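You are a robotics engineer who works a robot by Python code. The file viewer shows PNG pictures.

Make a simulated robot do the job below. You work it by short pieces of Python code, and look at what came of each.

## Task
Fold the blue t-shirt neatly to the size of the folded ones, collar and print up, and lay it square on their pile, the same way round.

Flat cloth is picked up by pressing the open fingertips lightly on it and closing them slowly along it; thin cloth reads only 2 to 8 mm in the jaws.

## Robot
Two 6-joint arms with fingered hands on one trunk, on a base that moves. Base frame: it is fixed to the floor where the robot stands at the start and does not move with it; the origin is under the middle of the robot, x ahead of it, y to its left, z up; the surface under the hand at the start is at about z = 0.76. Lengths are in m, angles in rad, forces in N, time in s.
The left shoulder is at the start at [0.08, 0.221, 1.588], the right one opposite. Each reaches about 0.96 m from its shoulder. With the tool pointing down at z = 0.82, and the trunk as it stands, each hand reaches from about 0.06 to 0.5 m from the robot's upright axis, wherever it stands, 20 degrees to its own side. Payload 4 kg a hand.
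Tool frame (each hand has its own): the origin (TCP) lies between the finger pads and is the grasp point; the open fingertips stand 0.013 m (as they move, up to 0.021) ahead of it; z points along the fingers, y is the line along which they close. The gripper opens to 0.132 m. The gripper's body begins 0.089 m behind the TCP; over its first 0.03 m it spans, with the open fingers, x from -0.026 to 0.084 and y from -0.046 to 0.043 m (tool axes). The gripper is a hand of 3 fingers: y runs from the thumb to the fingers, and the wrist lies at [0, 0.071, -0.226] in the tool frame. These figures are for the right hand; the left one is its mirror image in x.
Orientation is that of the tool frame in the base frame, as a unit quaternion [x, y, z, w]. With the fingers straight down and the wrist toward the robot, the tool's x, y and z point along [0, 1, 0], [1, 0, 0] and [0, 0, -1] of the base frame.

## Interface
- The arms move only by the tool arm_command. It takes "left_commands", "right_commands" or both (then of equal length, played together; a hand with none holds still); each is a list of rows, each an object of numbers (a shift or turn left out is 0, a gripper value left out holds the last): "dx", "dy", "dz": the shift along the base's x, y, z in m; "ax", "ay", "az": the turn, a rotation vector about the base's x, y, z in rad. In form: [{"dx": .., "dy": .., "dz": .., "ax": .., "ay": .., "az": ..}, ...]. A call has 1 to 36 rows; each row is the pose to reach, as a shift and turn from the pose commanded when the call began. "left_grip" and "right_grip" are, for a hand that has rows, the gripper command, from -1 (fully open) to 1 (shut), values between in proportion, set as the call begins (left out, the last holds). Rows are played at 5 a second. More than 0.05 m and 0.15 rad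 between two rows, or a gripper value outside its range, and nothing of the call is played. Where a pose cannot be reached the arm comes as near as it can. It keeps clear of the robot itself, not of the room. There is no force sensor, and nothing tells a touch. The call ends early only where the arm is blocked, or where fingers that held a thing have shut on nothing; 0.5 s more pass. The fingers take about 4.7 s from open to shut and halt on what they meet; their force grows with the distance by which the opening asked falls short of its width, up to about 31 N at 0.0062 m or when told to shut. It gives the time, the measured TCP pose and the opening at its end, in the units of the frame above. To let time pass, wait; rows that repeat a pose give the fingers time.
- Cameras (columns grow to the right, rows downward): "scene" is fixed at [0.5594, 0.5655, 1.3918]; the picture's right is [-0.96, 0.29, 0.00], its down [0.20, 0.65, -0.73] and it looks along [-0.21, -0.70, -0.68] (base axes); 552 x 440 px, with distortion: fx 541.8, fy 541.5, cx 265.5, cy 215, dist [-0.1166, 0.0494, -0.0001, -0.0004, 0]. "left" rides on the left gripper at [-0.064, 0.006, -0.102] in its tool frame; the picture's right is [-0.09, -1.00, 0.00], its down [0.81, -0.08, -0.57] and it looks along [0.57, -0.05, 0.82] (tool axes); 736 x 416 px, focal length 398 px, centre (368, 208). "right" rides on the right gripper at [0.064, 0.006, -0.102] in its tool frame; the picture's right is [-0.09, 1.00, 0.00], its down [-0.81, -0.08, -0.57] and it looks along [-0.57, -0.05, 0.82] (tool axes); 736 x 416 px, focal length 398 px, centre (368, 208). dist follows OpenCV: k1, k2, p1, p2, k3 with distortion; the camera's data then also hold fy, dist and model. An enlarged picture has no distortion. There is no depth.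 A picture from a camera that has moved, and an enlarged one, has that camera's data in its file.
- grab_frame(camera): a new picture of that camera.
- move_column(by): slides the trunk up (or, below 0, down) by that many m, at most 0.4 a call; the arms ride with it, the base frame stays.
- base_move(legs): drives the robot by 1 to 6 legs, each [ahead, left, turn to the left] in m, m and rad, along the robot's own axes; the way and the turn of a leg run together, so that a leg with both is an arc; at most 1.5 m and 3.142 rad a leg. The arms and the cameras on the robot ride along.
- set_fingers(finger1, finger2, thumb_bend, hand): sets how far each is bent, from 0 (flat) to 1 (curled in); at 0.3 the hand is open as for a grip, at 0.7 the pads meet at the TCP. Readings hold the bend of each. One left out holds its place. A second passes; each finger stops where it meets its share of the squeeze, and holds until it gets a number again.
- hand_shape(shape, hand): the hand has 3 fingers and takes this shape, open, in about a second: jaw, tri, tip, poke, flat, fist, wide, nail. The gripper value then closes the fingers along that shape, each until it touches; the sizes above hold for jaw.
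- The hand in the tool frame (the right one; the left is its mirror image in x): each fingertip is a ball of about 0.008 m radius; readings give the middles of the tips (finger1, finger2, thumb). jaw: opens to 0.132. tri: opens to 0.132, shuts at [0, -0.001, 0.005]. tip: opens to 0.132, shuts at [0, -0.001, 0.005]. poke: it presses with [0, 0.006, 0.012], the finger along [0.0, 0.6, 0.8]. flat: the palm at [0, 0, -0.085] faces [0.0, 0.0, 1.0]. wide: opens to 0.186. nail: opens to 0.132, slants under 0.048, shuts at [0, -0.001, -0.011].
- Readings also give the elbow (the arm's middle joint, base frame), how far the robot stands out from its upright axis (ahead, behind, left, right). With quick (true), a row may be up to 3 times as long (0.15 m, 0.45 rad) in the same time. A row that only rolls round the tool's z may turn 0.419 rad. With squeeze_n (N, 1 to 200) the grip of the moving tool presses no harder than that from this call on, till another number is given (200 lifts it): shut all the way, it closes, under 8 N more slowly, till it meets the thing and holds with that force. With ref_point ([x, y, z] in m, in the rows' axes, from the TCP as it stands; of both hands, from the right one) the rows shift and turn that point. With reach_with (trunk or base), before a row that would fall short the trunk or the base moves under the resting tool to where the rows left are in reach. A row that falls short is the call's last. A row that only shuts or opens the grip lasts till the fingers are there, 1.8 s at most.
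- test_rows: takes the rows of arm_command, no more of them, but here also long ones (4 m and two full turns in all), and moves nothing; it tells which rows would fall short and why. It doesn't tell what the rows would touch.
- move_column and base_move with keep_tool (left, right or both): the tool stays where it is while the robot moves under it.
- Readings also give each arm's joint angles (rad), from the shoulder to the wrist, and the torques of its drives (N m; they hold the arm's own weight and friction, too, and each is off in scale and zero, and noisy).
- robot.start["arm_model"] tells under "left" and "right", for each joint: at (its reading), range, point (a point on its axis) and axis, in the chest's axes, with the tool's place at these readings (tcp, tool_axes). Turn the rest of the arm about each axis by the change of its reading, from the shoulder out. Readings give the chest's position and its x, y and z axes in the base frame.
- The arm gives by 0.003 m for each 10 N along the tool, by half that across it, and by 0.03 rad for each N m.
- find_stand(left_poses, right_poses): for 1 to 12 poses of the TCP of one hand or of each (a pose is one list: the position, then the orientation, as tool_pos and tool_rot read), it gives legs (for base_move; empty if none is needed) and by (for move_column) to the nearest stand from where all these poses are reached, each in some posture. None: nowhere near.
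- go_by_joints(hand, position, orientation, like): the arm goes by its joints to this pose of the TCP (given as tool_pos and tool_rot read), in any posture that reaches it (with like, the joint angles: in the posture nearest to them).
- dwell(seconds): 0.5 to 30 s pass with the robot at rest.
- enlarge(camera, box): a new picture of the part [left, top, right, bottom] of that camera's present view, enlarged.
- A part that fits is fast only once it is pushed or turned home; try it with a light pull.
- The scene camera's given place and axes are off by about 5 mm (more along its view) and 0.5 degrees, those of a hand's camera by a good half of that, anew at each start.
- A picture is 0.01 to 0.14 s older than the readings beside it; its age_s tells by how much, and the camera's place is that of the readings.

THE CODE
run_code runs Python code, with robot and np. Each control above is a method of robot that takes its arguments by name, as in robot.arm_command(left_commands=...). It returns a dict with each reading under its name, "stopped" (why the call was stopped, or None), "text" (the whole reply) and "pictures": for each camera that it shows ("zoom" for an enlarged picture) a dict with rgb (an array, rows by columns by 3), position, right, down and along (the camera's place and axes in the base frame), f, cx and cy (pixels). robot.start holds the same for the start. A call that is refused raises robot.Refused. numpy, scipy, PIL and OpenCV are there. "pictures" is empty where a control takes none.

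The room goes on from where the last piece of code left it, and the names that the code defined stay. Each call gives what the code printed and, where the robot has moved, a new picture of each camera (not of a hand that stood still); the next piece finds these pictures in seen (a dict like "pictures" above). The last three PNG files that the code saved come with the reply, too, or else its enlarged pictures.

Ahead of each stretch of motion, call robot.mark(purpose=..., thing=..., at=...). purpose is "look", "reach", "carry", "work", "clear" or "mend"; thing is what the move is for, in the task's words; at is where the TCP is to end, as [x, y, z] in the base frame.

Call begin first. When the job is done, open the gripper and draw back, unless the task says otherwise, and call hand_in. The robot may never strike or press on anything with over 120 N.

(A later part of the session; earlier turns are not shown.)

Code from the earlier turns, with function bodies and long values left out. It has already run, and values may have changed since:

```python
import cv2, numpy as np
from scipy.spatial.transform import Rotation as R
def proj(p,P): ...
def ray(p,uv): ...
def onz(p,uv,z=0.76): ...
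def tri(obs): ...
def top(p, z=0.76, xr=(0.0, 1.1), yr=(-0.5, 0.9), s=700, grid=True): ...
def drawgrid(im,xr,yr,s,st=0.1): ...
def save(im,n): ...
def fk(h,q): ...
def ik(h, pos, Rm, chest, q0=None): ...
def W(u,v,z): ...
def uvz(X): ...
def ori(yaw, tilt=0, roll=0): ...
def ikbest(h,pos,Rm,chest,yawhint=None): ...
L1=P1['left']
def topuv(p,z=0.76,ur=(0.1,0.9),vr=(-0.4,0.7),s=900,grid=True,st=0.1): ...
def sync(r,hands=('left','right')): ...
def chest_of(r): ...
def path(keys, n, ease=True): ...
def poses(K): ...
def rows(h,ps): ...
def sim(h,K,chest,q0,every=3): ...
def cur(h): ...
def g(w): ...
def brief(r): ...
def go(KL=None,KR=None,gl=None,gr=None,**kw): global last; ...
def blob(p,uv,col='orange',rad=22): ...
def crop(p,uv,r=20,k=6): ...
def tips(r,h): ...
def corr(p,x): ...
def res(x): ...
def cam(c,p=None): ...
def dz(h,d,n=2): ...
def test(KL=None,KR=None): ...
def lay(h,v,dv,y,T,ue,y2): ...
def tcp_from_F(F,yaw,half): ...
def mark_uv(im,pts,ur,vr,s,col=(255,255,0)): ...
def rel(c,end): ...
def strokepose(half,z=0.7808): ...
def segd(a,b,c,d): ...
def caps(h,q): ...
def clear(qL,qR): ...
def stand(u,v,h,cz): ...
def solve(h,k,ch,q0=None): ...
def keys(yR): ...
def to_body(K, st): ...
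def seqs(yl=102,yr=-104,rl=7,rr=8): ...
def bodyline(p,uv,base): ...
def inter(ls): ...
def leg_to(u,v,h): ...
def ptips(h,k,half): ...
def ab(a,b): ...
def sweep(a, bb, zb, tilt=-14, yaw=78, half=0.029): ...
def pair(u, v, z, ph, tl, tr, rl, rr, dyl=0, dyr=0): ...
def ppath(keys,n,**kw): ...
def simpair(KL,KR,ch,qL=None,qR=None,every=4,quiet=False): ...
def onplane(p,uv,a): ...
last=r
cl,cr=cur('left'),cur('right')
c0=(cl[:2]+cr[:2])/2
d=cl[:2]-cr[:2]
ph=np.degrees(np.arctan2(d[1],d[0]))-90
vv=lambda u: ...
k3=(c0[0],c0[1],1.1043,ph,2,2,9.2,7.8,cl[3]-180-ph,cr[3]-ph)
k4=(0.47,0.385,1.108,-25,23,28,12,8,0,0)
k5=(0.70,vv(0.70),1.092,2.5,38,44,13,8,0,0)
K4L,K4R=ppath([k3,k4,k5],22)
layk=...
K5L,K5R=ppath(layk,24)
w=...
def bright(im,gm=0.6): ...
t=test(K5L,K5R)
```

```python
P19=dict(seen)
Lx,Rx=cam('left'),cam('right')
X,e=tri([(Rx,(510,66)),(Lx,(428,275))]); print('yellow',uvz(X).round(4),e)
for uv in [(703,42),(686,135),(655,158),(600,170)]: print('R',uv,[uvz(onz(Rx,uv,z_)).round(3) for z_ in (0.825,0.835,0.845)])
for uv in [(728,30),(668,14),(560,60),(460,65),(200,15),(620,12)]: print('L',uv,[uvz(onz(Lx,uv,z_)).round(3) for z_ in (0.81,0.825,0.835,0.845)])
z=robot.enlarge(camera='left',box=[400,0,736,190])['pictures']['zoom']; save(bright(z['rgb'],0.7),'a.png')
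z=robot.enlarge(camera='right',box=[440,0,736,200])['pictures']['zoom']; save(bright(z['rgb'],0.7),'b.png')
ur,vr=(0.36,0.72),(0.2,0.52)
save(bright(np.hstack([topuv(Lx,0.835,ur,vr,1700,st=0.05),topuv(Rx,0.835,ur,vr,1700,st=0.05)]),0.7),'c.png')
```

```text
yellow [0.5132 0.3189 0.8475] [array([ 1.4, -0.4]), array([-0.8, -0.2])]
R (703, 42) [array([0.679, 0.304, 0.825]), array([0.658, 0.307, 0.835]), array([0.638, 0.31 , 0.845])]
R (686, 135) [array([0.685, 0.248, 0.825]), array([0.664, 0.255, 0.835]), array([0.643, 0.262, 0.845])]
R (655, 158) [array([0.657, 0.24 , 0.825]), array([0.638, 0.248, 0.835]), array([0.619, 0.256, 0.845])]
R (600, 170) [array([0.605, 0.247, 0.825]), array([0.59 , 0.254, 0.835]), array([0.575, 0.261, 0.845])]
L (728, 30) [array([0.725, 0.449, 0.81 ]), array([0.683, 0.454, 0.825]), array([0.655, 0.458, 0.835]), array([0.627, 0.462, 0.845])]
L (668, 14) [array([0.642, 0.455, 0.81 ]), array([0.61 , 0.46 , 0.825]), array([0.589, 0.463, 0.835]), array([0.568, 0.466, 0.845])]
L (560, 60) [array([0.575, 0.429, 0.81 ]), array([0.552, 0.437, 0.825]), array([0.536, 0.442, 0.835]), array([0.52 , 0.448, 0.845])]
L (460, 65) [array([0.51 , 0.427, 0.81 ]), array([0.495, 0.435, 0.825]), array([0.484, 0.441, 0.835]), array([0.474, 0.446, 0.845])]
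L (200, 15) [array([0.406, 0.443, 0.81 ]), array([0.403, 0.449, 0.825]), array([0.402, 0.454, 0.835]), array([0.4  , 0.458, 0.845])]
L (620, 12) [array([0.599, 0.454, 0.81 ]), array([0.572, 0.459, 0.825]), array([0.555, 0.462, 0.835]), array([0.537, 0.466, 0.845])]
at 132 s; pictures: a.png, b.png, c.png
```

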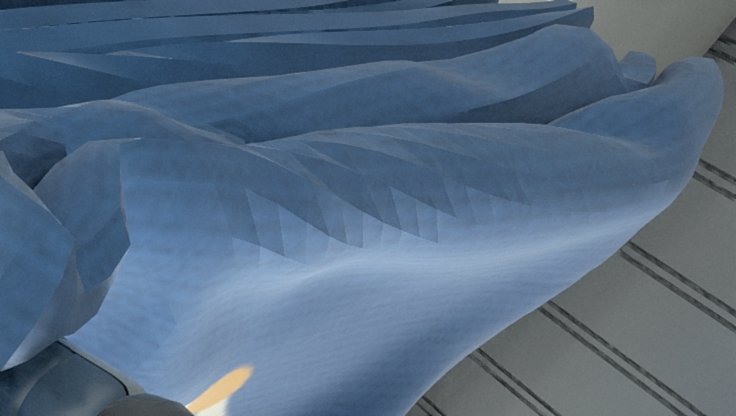

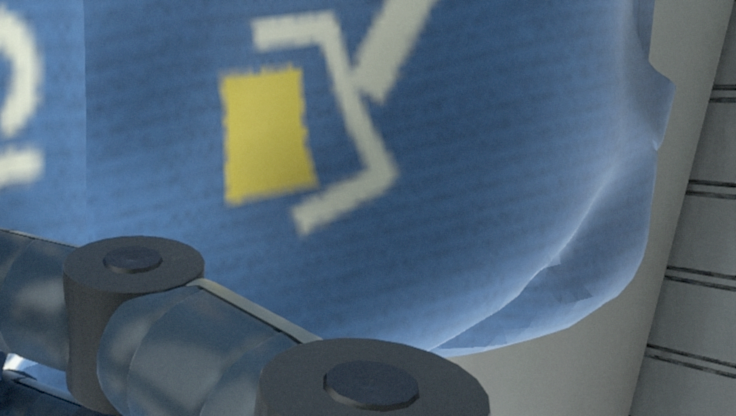

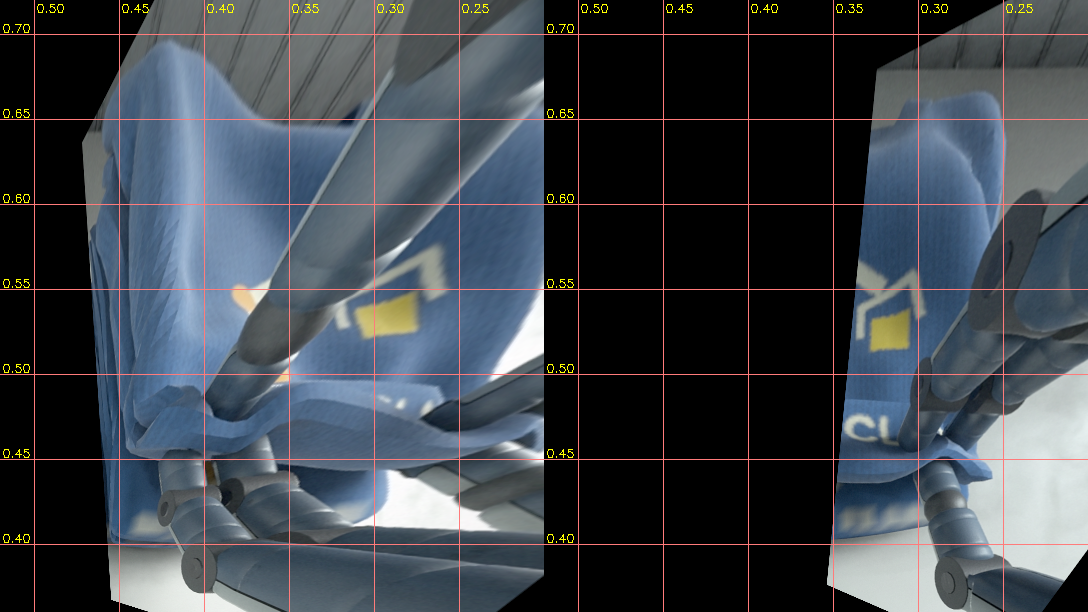

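```python
kE=(0.414,0.363,0.838,2.5,38,38,12,7)
K6L,K6R=ppath([layk[-1],(0.428,0.3615,0.847,2.5,33,33,12.5,7.5),kE],7)
t=test(K6L,K6R)
if 'every row is in reach' in t:
    r=go(K6L,K6R)
```

```text
every row is in reach
t 134.4 stopped None chest [-0.0399, 0.1222, 1.5551] [-0.0411, 0.1225, 0.877]
left [0.4117 0.4239 0.8397] cmd [0.4113 0.4254 0.838 ] w 0.0086 [0.71, 0.71, 0.67] [[-0.0127, 0.0064, 0.0028], [0.0126, 0.0057, 0.0034], [-0.0002, -0.0095, 0.0018]] 
   q [-0.204, -0.12, 0.0, 1.155, 2.342, -0.449, 0.895] tau [0.78, 3.82, -0.09, 4.91, 0.05, -0.24, -0.1]
right [0.4176 0.3012 0.8418] cmd [0.4167 0.3006 0.838 ] w 0.0016 [0.72, 0.71, 0.67] [[0.0121, 0.0044, 0.0047], [-0.0123, 0.0034, 0.0054], [-0.0003, -0.0129, 0.0034]] 
   q [-0.572, -0.086, 0.0, 1.419, 0.091, -1.239, 1.023] tau [-1.54, 2.0, -0.06, 1.47, 1.46, -1.01, -0.03]
at 135 s; pictures: scene, right, left
```

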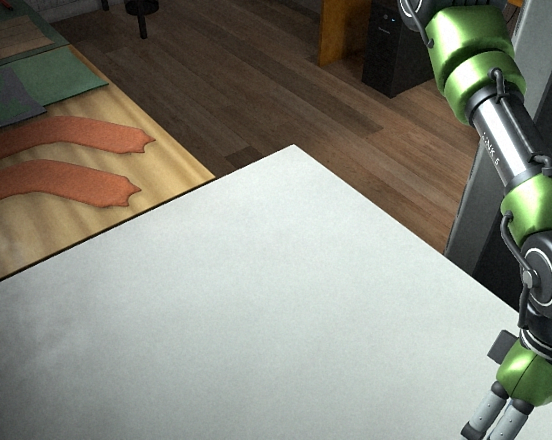

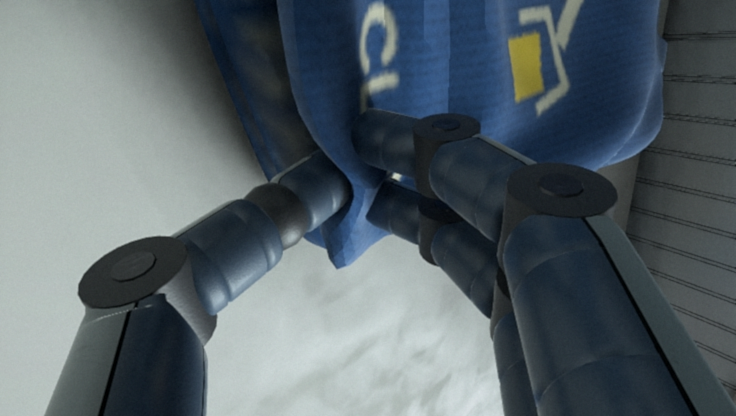

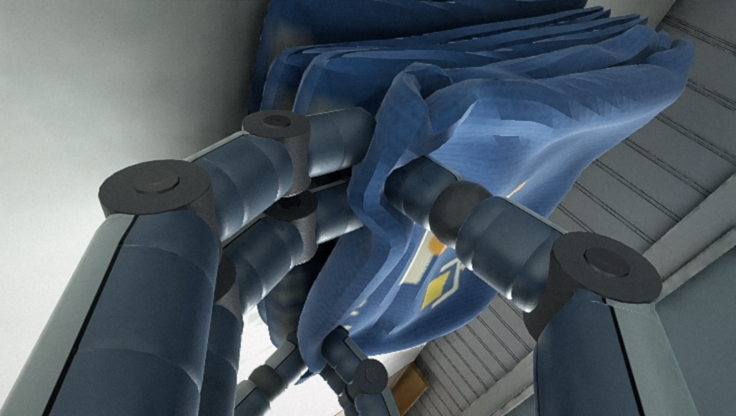

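```python
P20=dict(seen)
Lx,Rx=cam('left'),cam('right')
X,e=tri([(Rx,blob(Rx,(526,66),rad=36)),(Lx,blob(Lx,(436,290),rad=20))]); print('yellow',uvz(X).round(4),e)
print([uvz(t).round(3) for t in tips(last,'left')],[uvz(t).round(3) for t in tips(last,'right')])
for uv in [(693,42),(645,25),(668,32),(640,17),(610,12)]: print('L',uv,[uvz(onz(Lx,uv,z_)).round(3) for z_ in (0.81,0.825,0.835,0.845)])
z=robot.enlarge(camera='left',box=[400,0,736,190])['pictures']['zoom']; save(bright(z['rgb'],0.7),'a.png')
```

```text
yellow [0.4874 0.3219 0.8455] [array([ 1. , -0.3]), array([-0.6, -0.2])]
[array([0.408, 0.435, 0.831]), array([0.41 , 0.41 , 0.836]), array([0.42 , 0.425, 0.844])] [array([0.423, 0.314, 0.842]), array([0.424, 0.29 , 0.838]), array([0.41 , 0.302, 0.831])]
L (693, 42) [array([0.78 , 0.439, 0.81 ]), array([0.708, 0.448, 0.825]), array([0.659, 0.454, 0.835]), array([0.611, 0.46 , 0.845])]
L (645, 25) [array([0.644, 0.453, 0.81 ]), array([0.594, 0.46 , 0.825]), array([0.56 , 0.465, 0.835]), array([0.527, 0.469, 0.845])]
L (668, 32) [array([0.697, 0.448, 0.81 ]), array([0.638, 0.456, 0.825]), array([0.599, 0.461, 0.835]), array([0.56 , 0.466, 0.845])]
L (640, 17) [array([0.627, 0.458, 0.81 ]), array([0.58 , 0.464, 0.825]), array([0.548, 0.468, 0.835]), array([0.517, 0.472, 0.845])]
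L (610, 12) [array([0.582, 0.46 , 0.81 ]), array([0.542, 0.466, 0.825]), array([0.516, 0.47 , 0.835]), array([0.489, 0.473, 0.845])]
at 135 s; pictures: a.png
```

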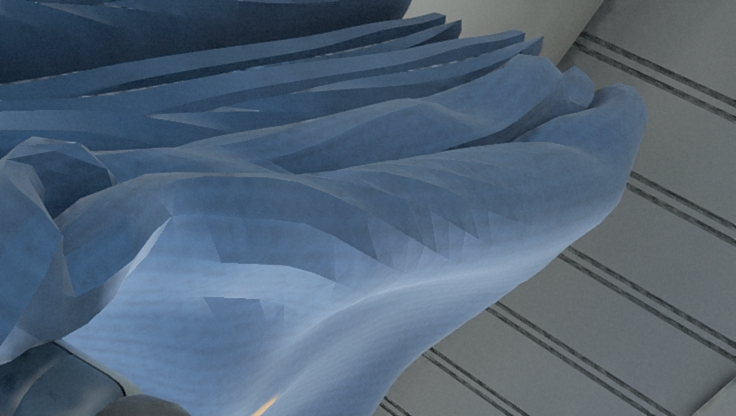

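```python
robot.mark(purpose='clear',thing='folded blue t-shirt',at=W(0.37,0.363,0.93).tolist())
r=robot.set_fingers(finger1=0.70,finger2=0.70,thumb_bend=0.52,hand='left'); last=r
r=robot.set_fingers(finger1=0.52,finger2=0.52,thumb_bend=0.67,hand='right'); last=r; brief(r)
K7L,K7R=ppath([kE,(0.405,0.3625,0.8445,2.5,38,38,12,7),(0.372,0.361,0.85,2.5,37,37,12,7),(0.355,0.36,0.885,2.5,35,35,12,7),(0.37,0.36,0.96,2.5,33,35,12,7)],18)
t=test(K7L,K7R)
if 'every row is in reach' in t:
    r=go(K7L,K7R)
```

```text
t 138.2 stopped None chest [-0.0399, 0.1225, 1.5551] [-0.0411, 0.1225, 0.877]
left [0.4109 0.4241 0.8383] cmd [0.4113 0.4254 0.838 ] w 0.0336 [0.7, 0.7, 0.52] [[-0.0116, 0.0081, 0.005], [0.0113, 0.008, 0.0045], [0.0008, -0.0387, 0.0031]] 
   q [-0.202, -0.12, 0.0, 1.154, 2.335, -0.447, 0.902] tau [-0.4, 6.46, -0.07, 6.73, 0.27, -0.79, 0.06]
right [0.4171 0.3007 0.8408] cmd [0.4167 0.3006 0.838 ] w 0.0394 [0.52, 0.52, 0.67] [[0.012, 0.038, 0.0051], [-0.0116, 0.0372, 0.0045], [-0.0002, -0.015, 0.0055]] 
   q [-0.571, -0.086, 0.0, 1.419, 0.094, -1.243, 1.019] tau [-0.87, 3.79, 0.01, 2.69, 1.12, -0.49, -0.11]
every row is in reach
t 142.8 stopped None chest [-0.04, 0.1227, 1.5551] [-0.0411, 0.1225, 0.877]
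left [0.3671 0.4212 0.9603] cmd [0.3673 0.4224 0.96  ] w 0.0333 [0.7, 0.7, 0.52] [[-0.0116, 0.0081, 0.005], [0.0113, 0.008, 0.0045], [0.0008, -0.0387, 0.0031]] 
   q [-0.159, -0.363, 0.0, 1.799, 1.152, -0.403, 2.122] tau [0.07, 3.31, 0.15, 7.41, 0.49, 0.17, -0.02]
right [0.3726 0.2975 0.9603] cmd [0.3727 0.2976 0.96  ] w 0.0384 [0.52, 0.52, 0.67] [[0.012, 0.038, 0.0051], [-0.0116, 0.0372, 0.0045], [-0.0004, -0.0142, 0.0041]] 
   q [-0.654, -0.185, 0.0, 1.881, 0.133, -1.618, 1.14] tau [-0.24, 5.27, -0.52, 7.14, 0.17, 0.31, -0.21]
at 143 s; pictures: scene, right, left
```

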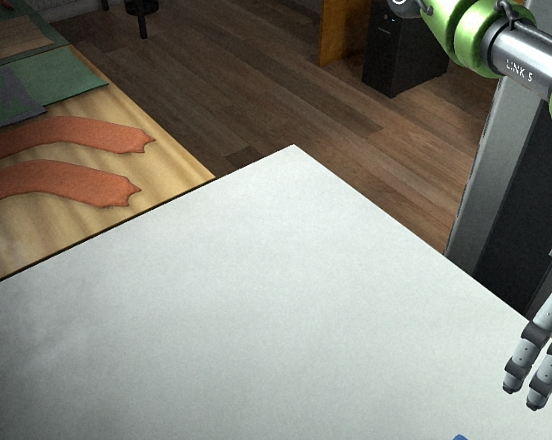

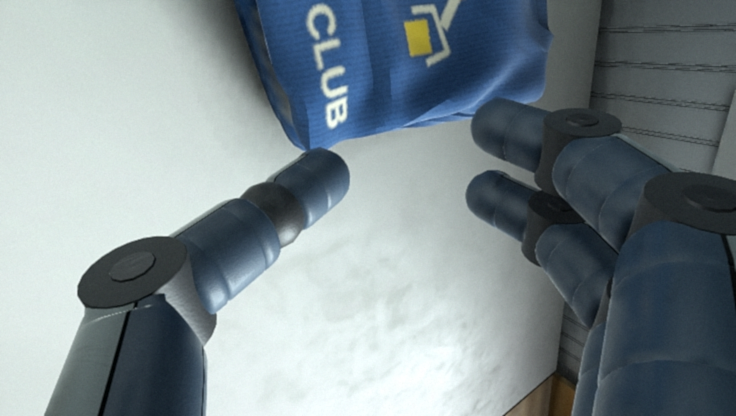

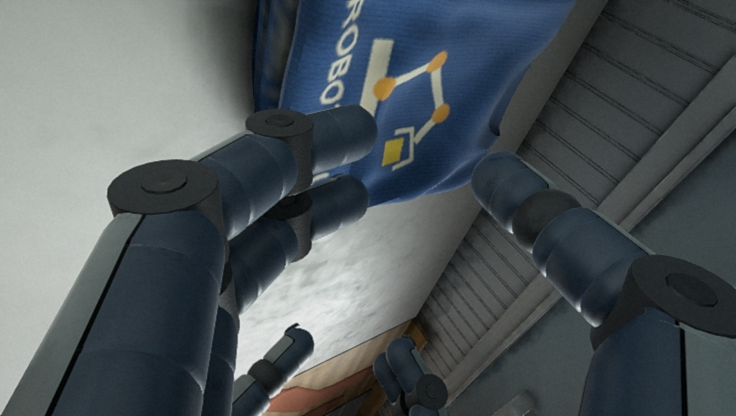

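```python
P21=dict(seen)
def campred(h,k):
    p,Rm=W(*k[:3]),ori(*k[3:6]); p0,R0_=np.array(last[h+'_tool_pos']),R.from_quat(last[h+'_tool_rot']).as_matrix(); c=cam(h,P21[h]); M=Rm@R0_.T
    q=dict(c); q['position']=p+M@(c['position']-p0)
    for n in ('right','down','along'): q[n]=M@c[n]
    return q
cor=np.array([W(u,v,0.835) for u in (0.39,0.67) for v in (0.25,0.475)])
ch=chest_of(last); best={}
rng=np.random.default_rng(0)
for h,lo,hi in (('left',(0.33,0.43,1.08,150,-40,-20),(0.5,0.49,1.16,182,-5,12)),('right',(0.33,0.2,1.05,-25,25,-40),(0.5,0.28,1.14,5,55,5))):
    cands=[]
    for i in range(4000):
        k=rng.uniform(lo,hi); uv=proj(campred(h,k),cor)
        m=min((uv[:,0]-190).min(),(560-uv[:,0]).min(),(uv[:,1]-5).min(),(410-uv[:,1]).min())
        cands.append((m+60*(-campred(h,k)['along'][2]),m,k))
    cands.sort(key=lambda x:-x[0])
    for s_,m,k in cands[:150]:
        q,e=solve(h,k,ch,np.array(last[h+'_joint angles']))
        if e<1e-4 and abs(q[6])<2.9 and abs(q[5])<1.95 and abs(q[5])>0.3: best[h]=k; print(h,k.round(3),round(m),q.round(2)); break
KL=path([cur('left'),best['left']],14);KR=path([cur('right'),best['right']],14)
print(simpair(KL,KR,ch,np.array(last['left_joint angles']),np.array(last['right_joint angles']),quiet=True)[2]); t=test(KL,KR)
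```

```text
left [  0.371   0.486   1.159 173.824 -21.88  -18.457] 68 [-0.2  -0.2   0.    2.34  0.27 -1.06  2.52]
right [ 0.359  0.276  1.086  0.762 43.354  4.558] -319 [-0.79 -0.18  0.    2.21 -0.04 -1.94  1.29]
[-0.087  0.055  0.584]
left hand would fall short: row 2, 3, 4, 5, 6, 7, 8, 9, 10, 11 (row 2: joint 6 at its end (1 is at the shoulder); short by 0.008 m and 0.244 rad; another posture of the arm reaches the last pose; with reach_with the robot looks for a place from which the rows are in reach)
at 143 s; pictures: scene
```

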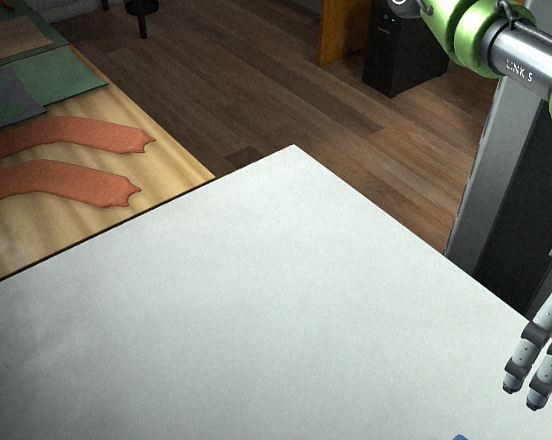

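```python
cl=cur('left'); cl[3]%=360
KL=path([cl,(0.375,0.475,1.15,172,-22,-16)],16);KR=path([cur('right'),(0.38,0.17,1.05,-25,38,4)],16)
print(simpair(KL,KR,ch,np.array(last['left_joint angles']),np.array(last['right_joint angles']),quiet=True)[2]); t=test(KL,KR)
if 'every row is in reach' in t:
    robot.mark(purpose='clear',thing='folded blue t-shirt',at=W(*KL[-1,:3]).tolist())
    r=go(KL,KR,-1,-1)
```

```text
[0.025 0.053 0.   ]
every row is in reach
t 146.4 stopped None chest [-0.0397, 0.1223, 1.555] [-0.0411, 0.1225, 0.877]
left [0.3751 0.474  1.15  ] cmd [0.375 0.475 1.15 ] w 0.1312 [0.3, 0.3, 0.3] [[-0.0121, 0.0735, 0.0051], [0.0109, 0.0743, 0.0053], [-0.0002, -0.0753, 0.0037]] 
   q [-0.206, -0.213, 0.0, 2.33, 0.316, -1.054, 2.524] tau [-0.81, 5.86, -0.26, 7.41, 0.04, 0.54, -0.08]
right [0.38   0.1696 1.0504] cmd [0.38 0.17 1.05] w 0.1312 [0.3, 0.3, 0.31] [[0.0121, 0.0738, 0.0066], [-0.0117, 0.0748, 0.0049], [0.0002, -0.0749, 0.0047]] 
   q [-0.55, -0.349, 0.0, 2.272, 0.047, -1.854, 1.522] tau [-0.3, 2.03, -0.7, 6.84, 0.21, 0.04, -0.17]
at 146 s; pictures: scene, right, left
```

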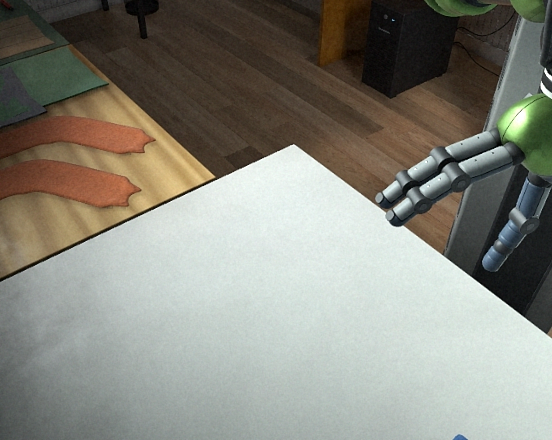

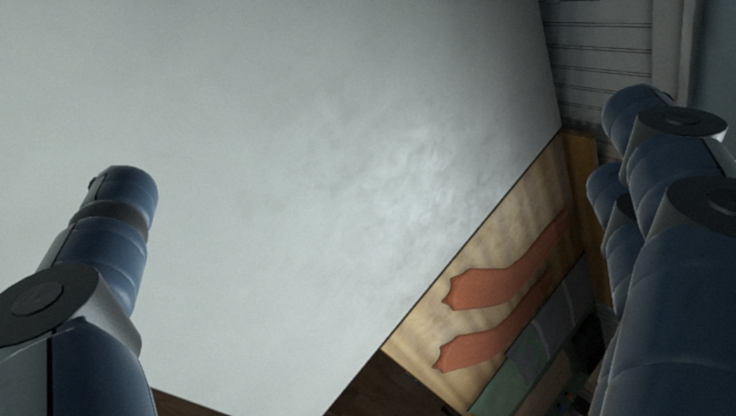

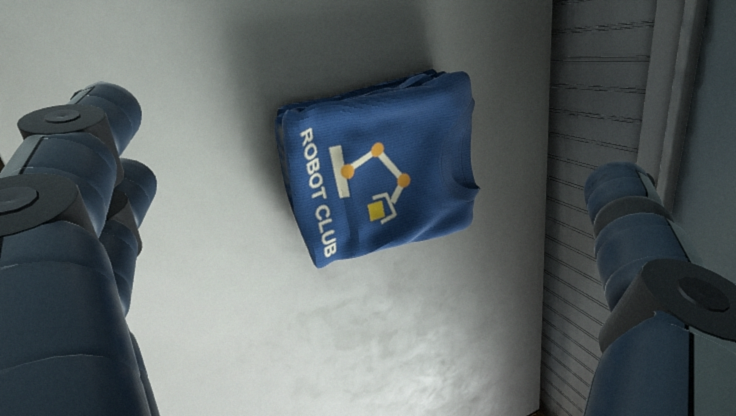

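```python
P22=dict(seen)
z=robot.enlarge(camera='left',box=[250,50,510,290])['pictures']['zoom']; save(bright(z['rgb'],0.75),'a.png'); zf=cam('left',z)
La,Lb=cam('left',P21['left']),cam('left')
for n,a,b,rd in [('j1',(441,112),(404,181),12),('j2',(437,62),(377,149),12),('j3',(384,88),(348,171),13),('yel',(393,151),(376,211),15)]:
    X,e=tri([(La,blob(La,a,rad=rd+3)),(Lb,blob(Lb,b,rad=rd-3))]); print(n,uvz(X).round(4),e)
X,e=tri([(cam('right',P21['right']),(309,148)),(Lb,(319,268))]); print('nose right corner',uvz(X).round(3),e)
X,e=tri([(cam('right',P21['right']),(552,35)),(Lb,(479,187))]); print('collar tip R',uvz(X).round(3),e)
X,e=tri([(cam('right',P21['right']),(543,95)),(Lb,(471,223))]); print('shoulder R',uvz(X).round(3),e)
ur,vr=(0.35,0.72),(0.21,0.52)
A=topuv(zf,0.842,ur,vr,1900,st=0.05);B=topuv(cam('left',L1),0.815,ur,vr,1900,st=0.05)
pile=np.array([(0.408,0.45),(0.62,0.468),(0.649,0.415),(0.64,0.363),(0.652,0.312),(0.628,0.268),(0.42,0.263),(0.407,0.33)])
pp=np.stack([(vr[1]-pile[:,1])*1900,(ur[1]-pile[:,0])*1900],1).astype(np.int32)
for im in (A,B): cv2.polylines(im,[pp],True,(0,255,0),1)
save(bright(np.hstack([A,B]),0.75),'b.png')
```

```text
j1 [0.5322 0.3465 0.841 ] [array([ 0.2, -0.3]), array([-0.1,  0.2])]
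j2 [0.5015 0.393  0.8463] [array([ 0.2, -0.4]), array([-0.1,  0.2])]
j3 [0.462  0.3777 0.8469] [array([ 0.2, -0.4]), array([-0.1,  0.2])]
yel [0.4898 0.3207 0.8458] [array([ 0.2, -0.2]), array([-0.1,  0.1])]
nose right corner [0.407 0.271 0.843] [array([4.1, 2.3]), array([-2. , -1.3])]
collar tip R [0.654 0.299 0.826] [array([-0.5, -0.7]), array([0.3, 0.4])]
shoulder R [0.631 0.254 0.838] [array([-0.9, -1.3]), array([0.5, 0.8])]
at 146 s; pictures: a.png, b.png
```

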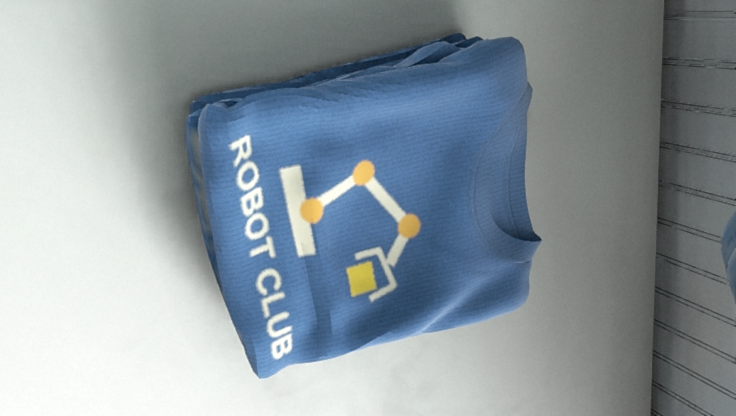

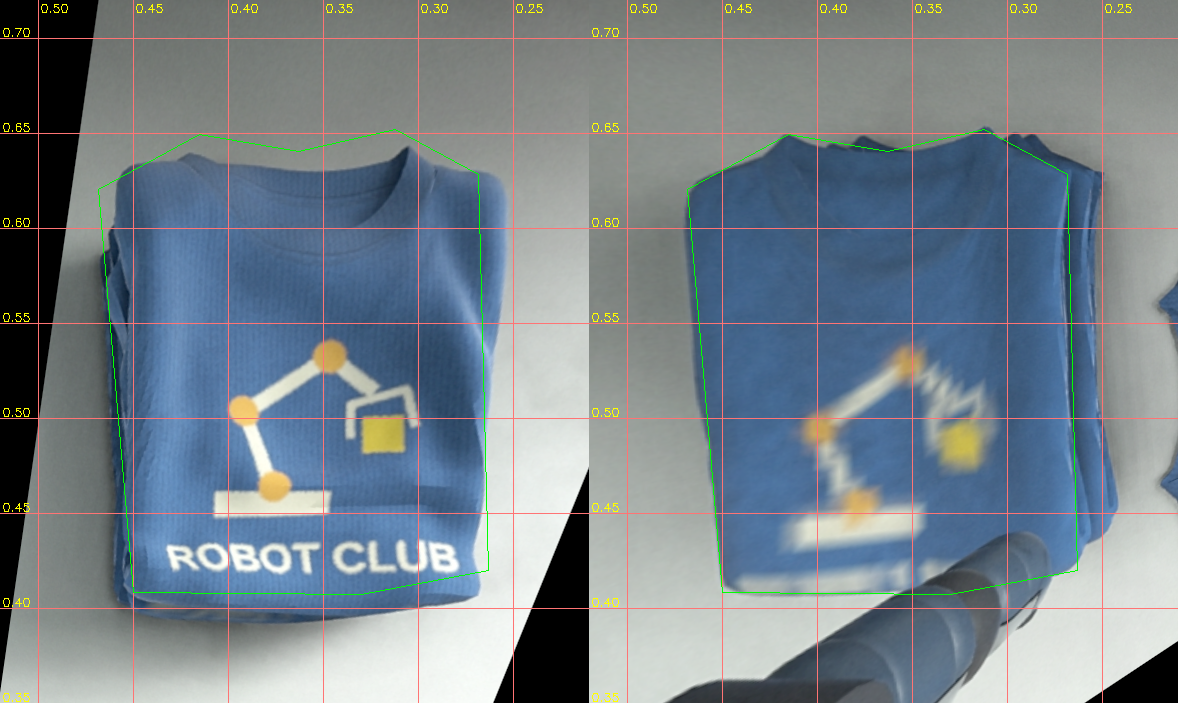

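Request:
hand_in()

```text
Handed in.
```

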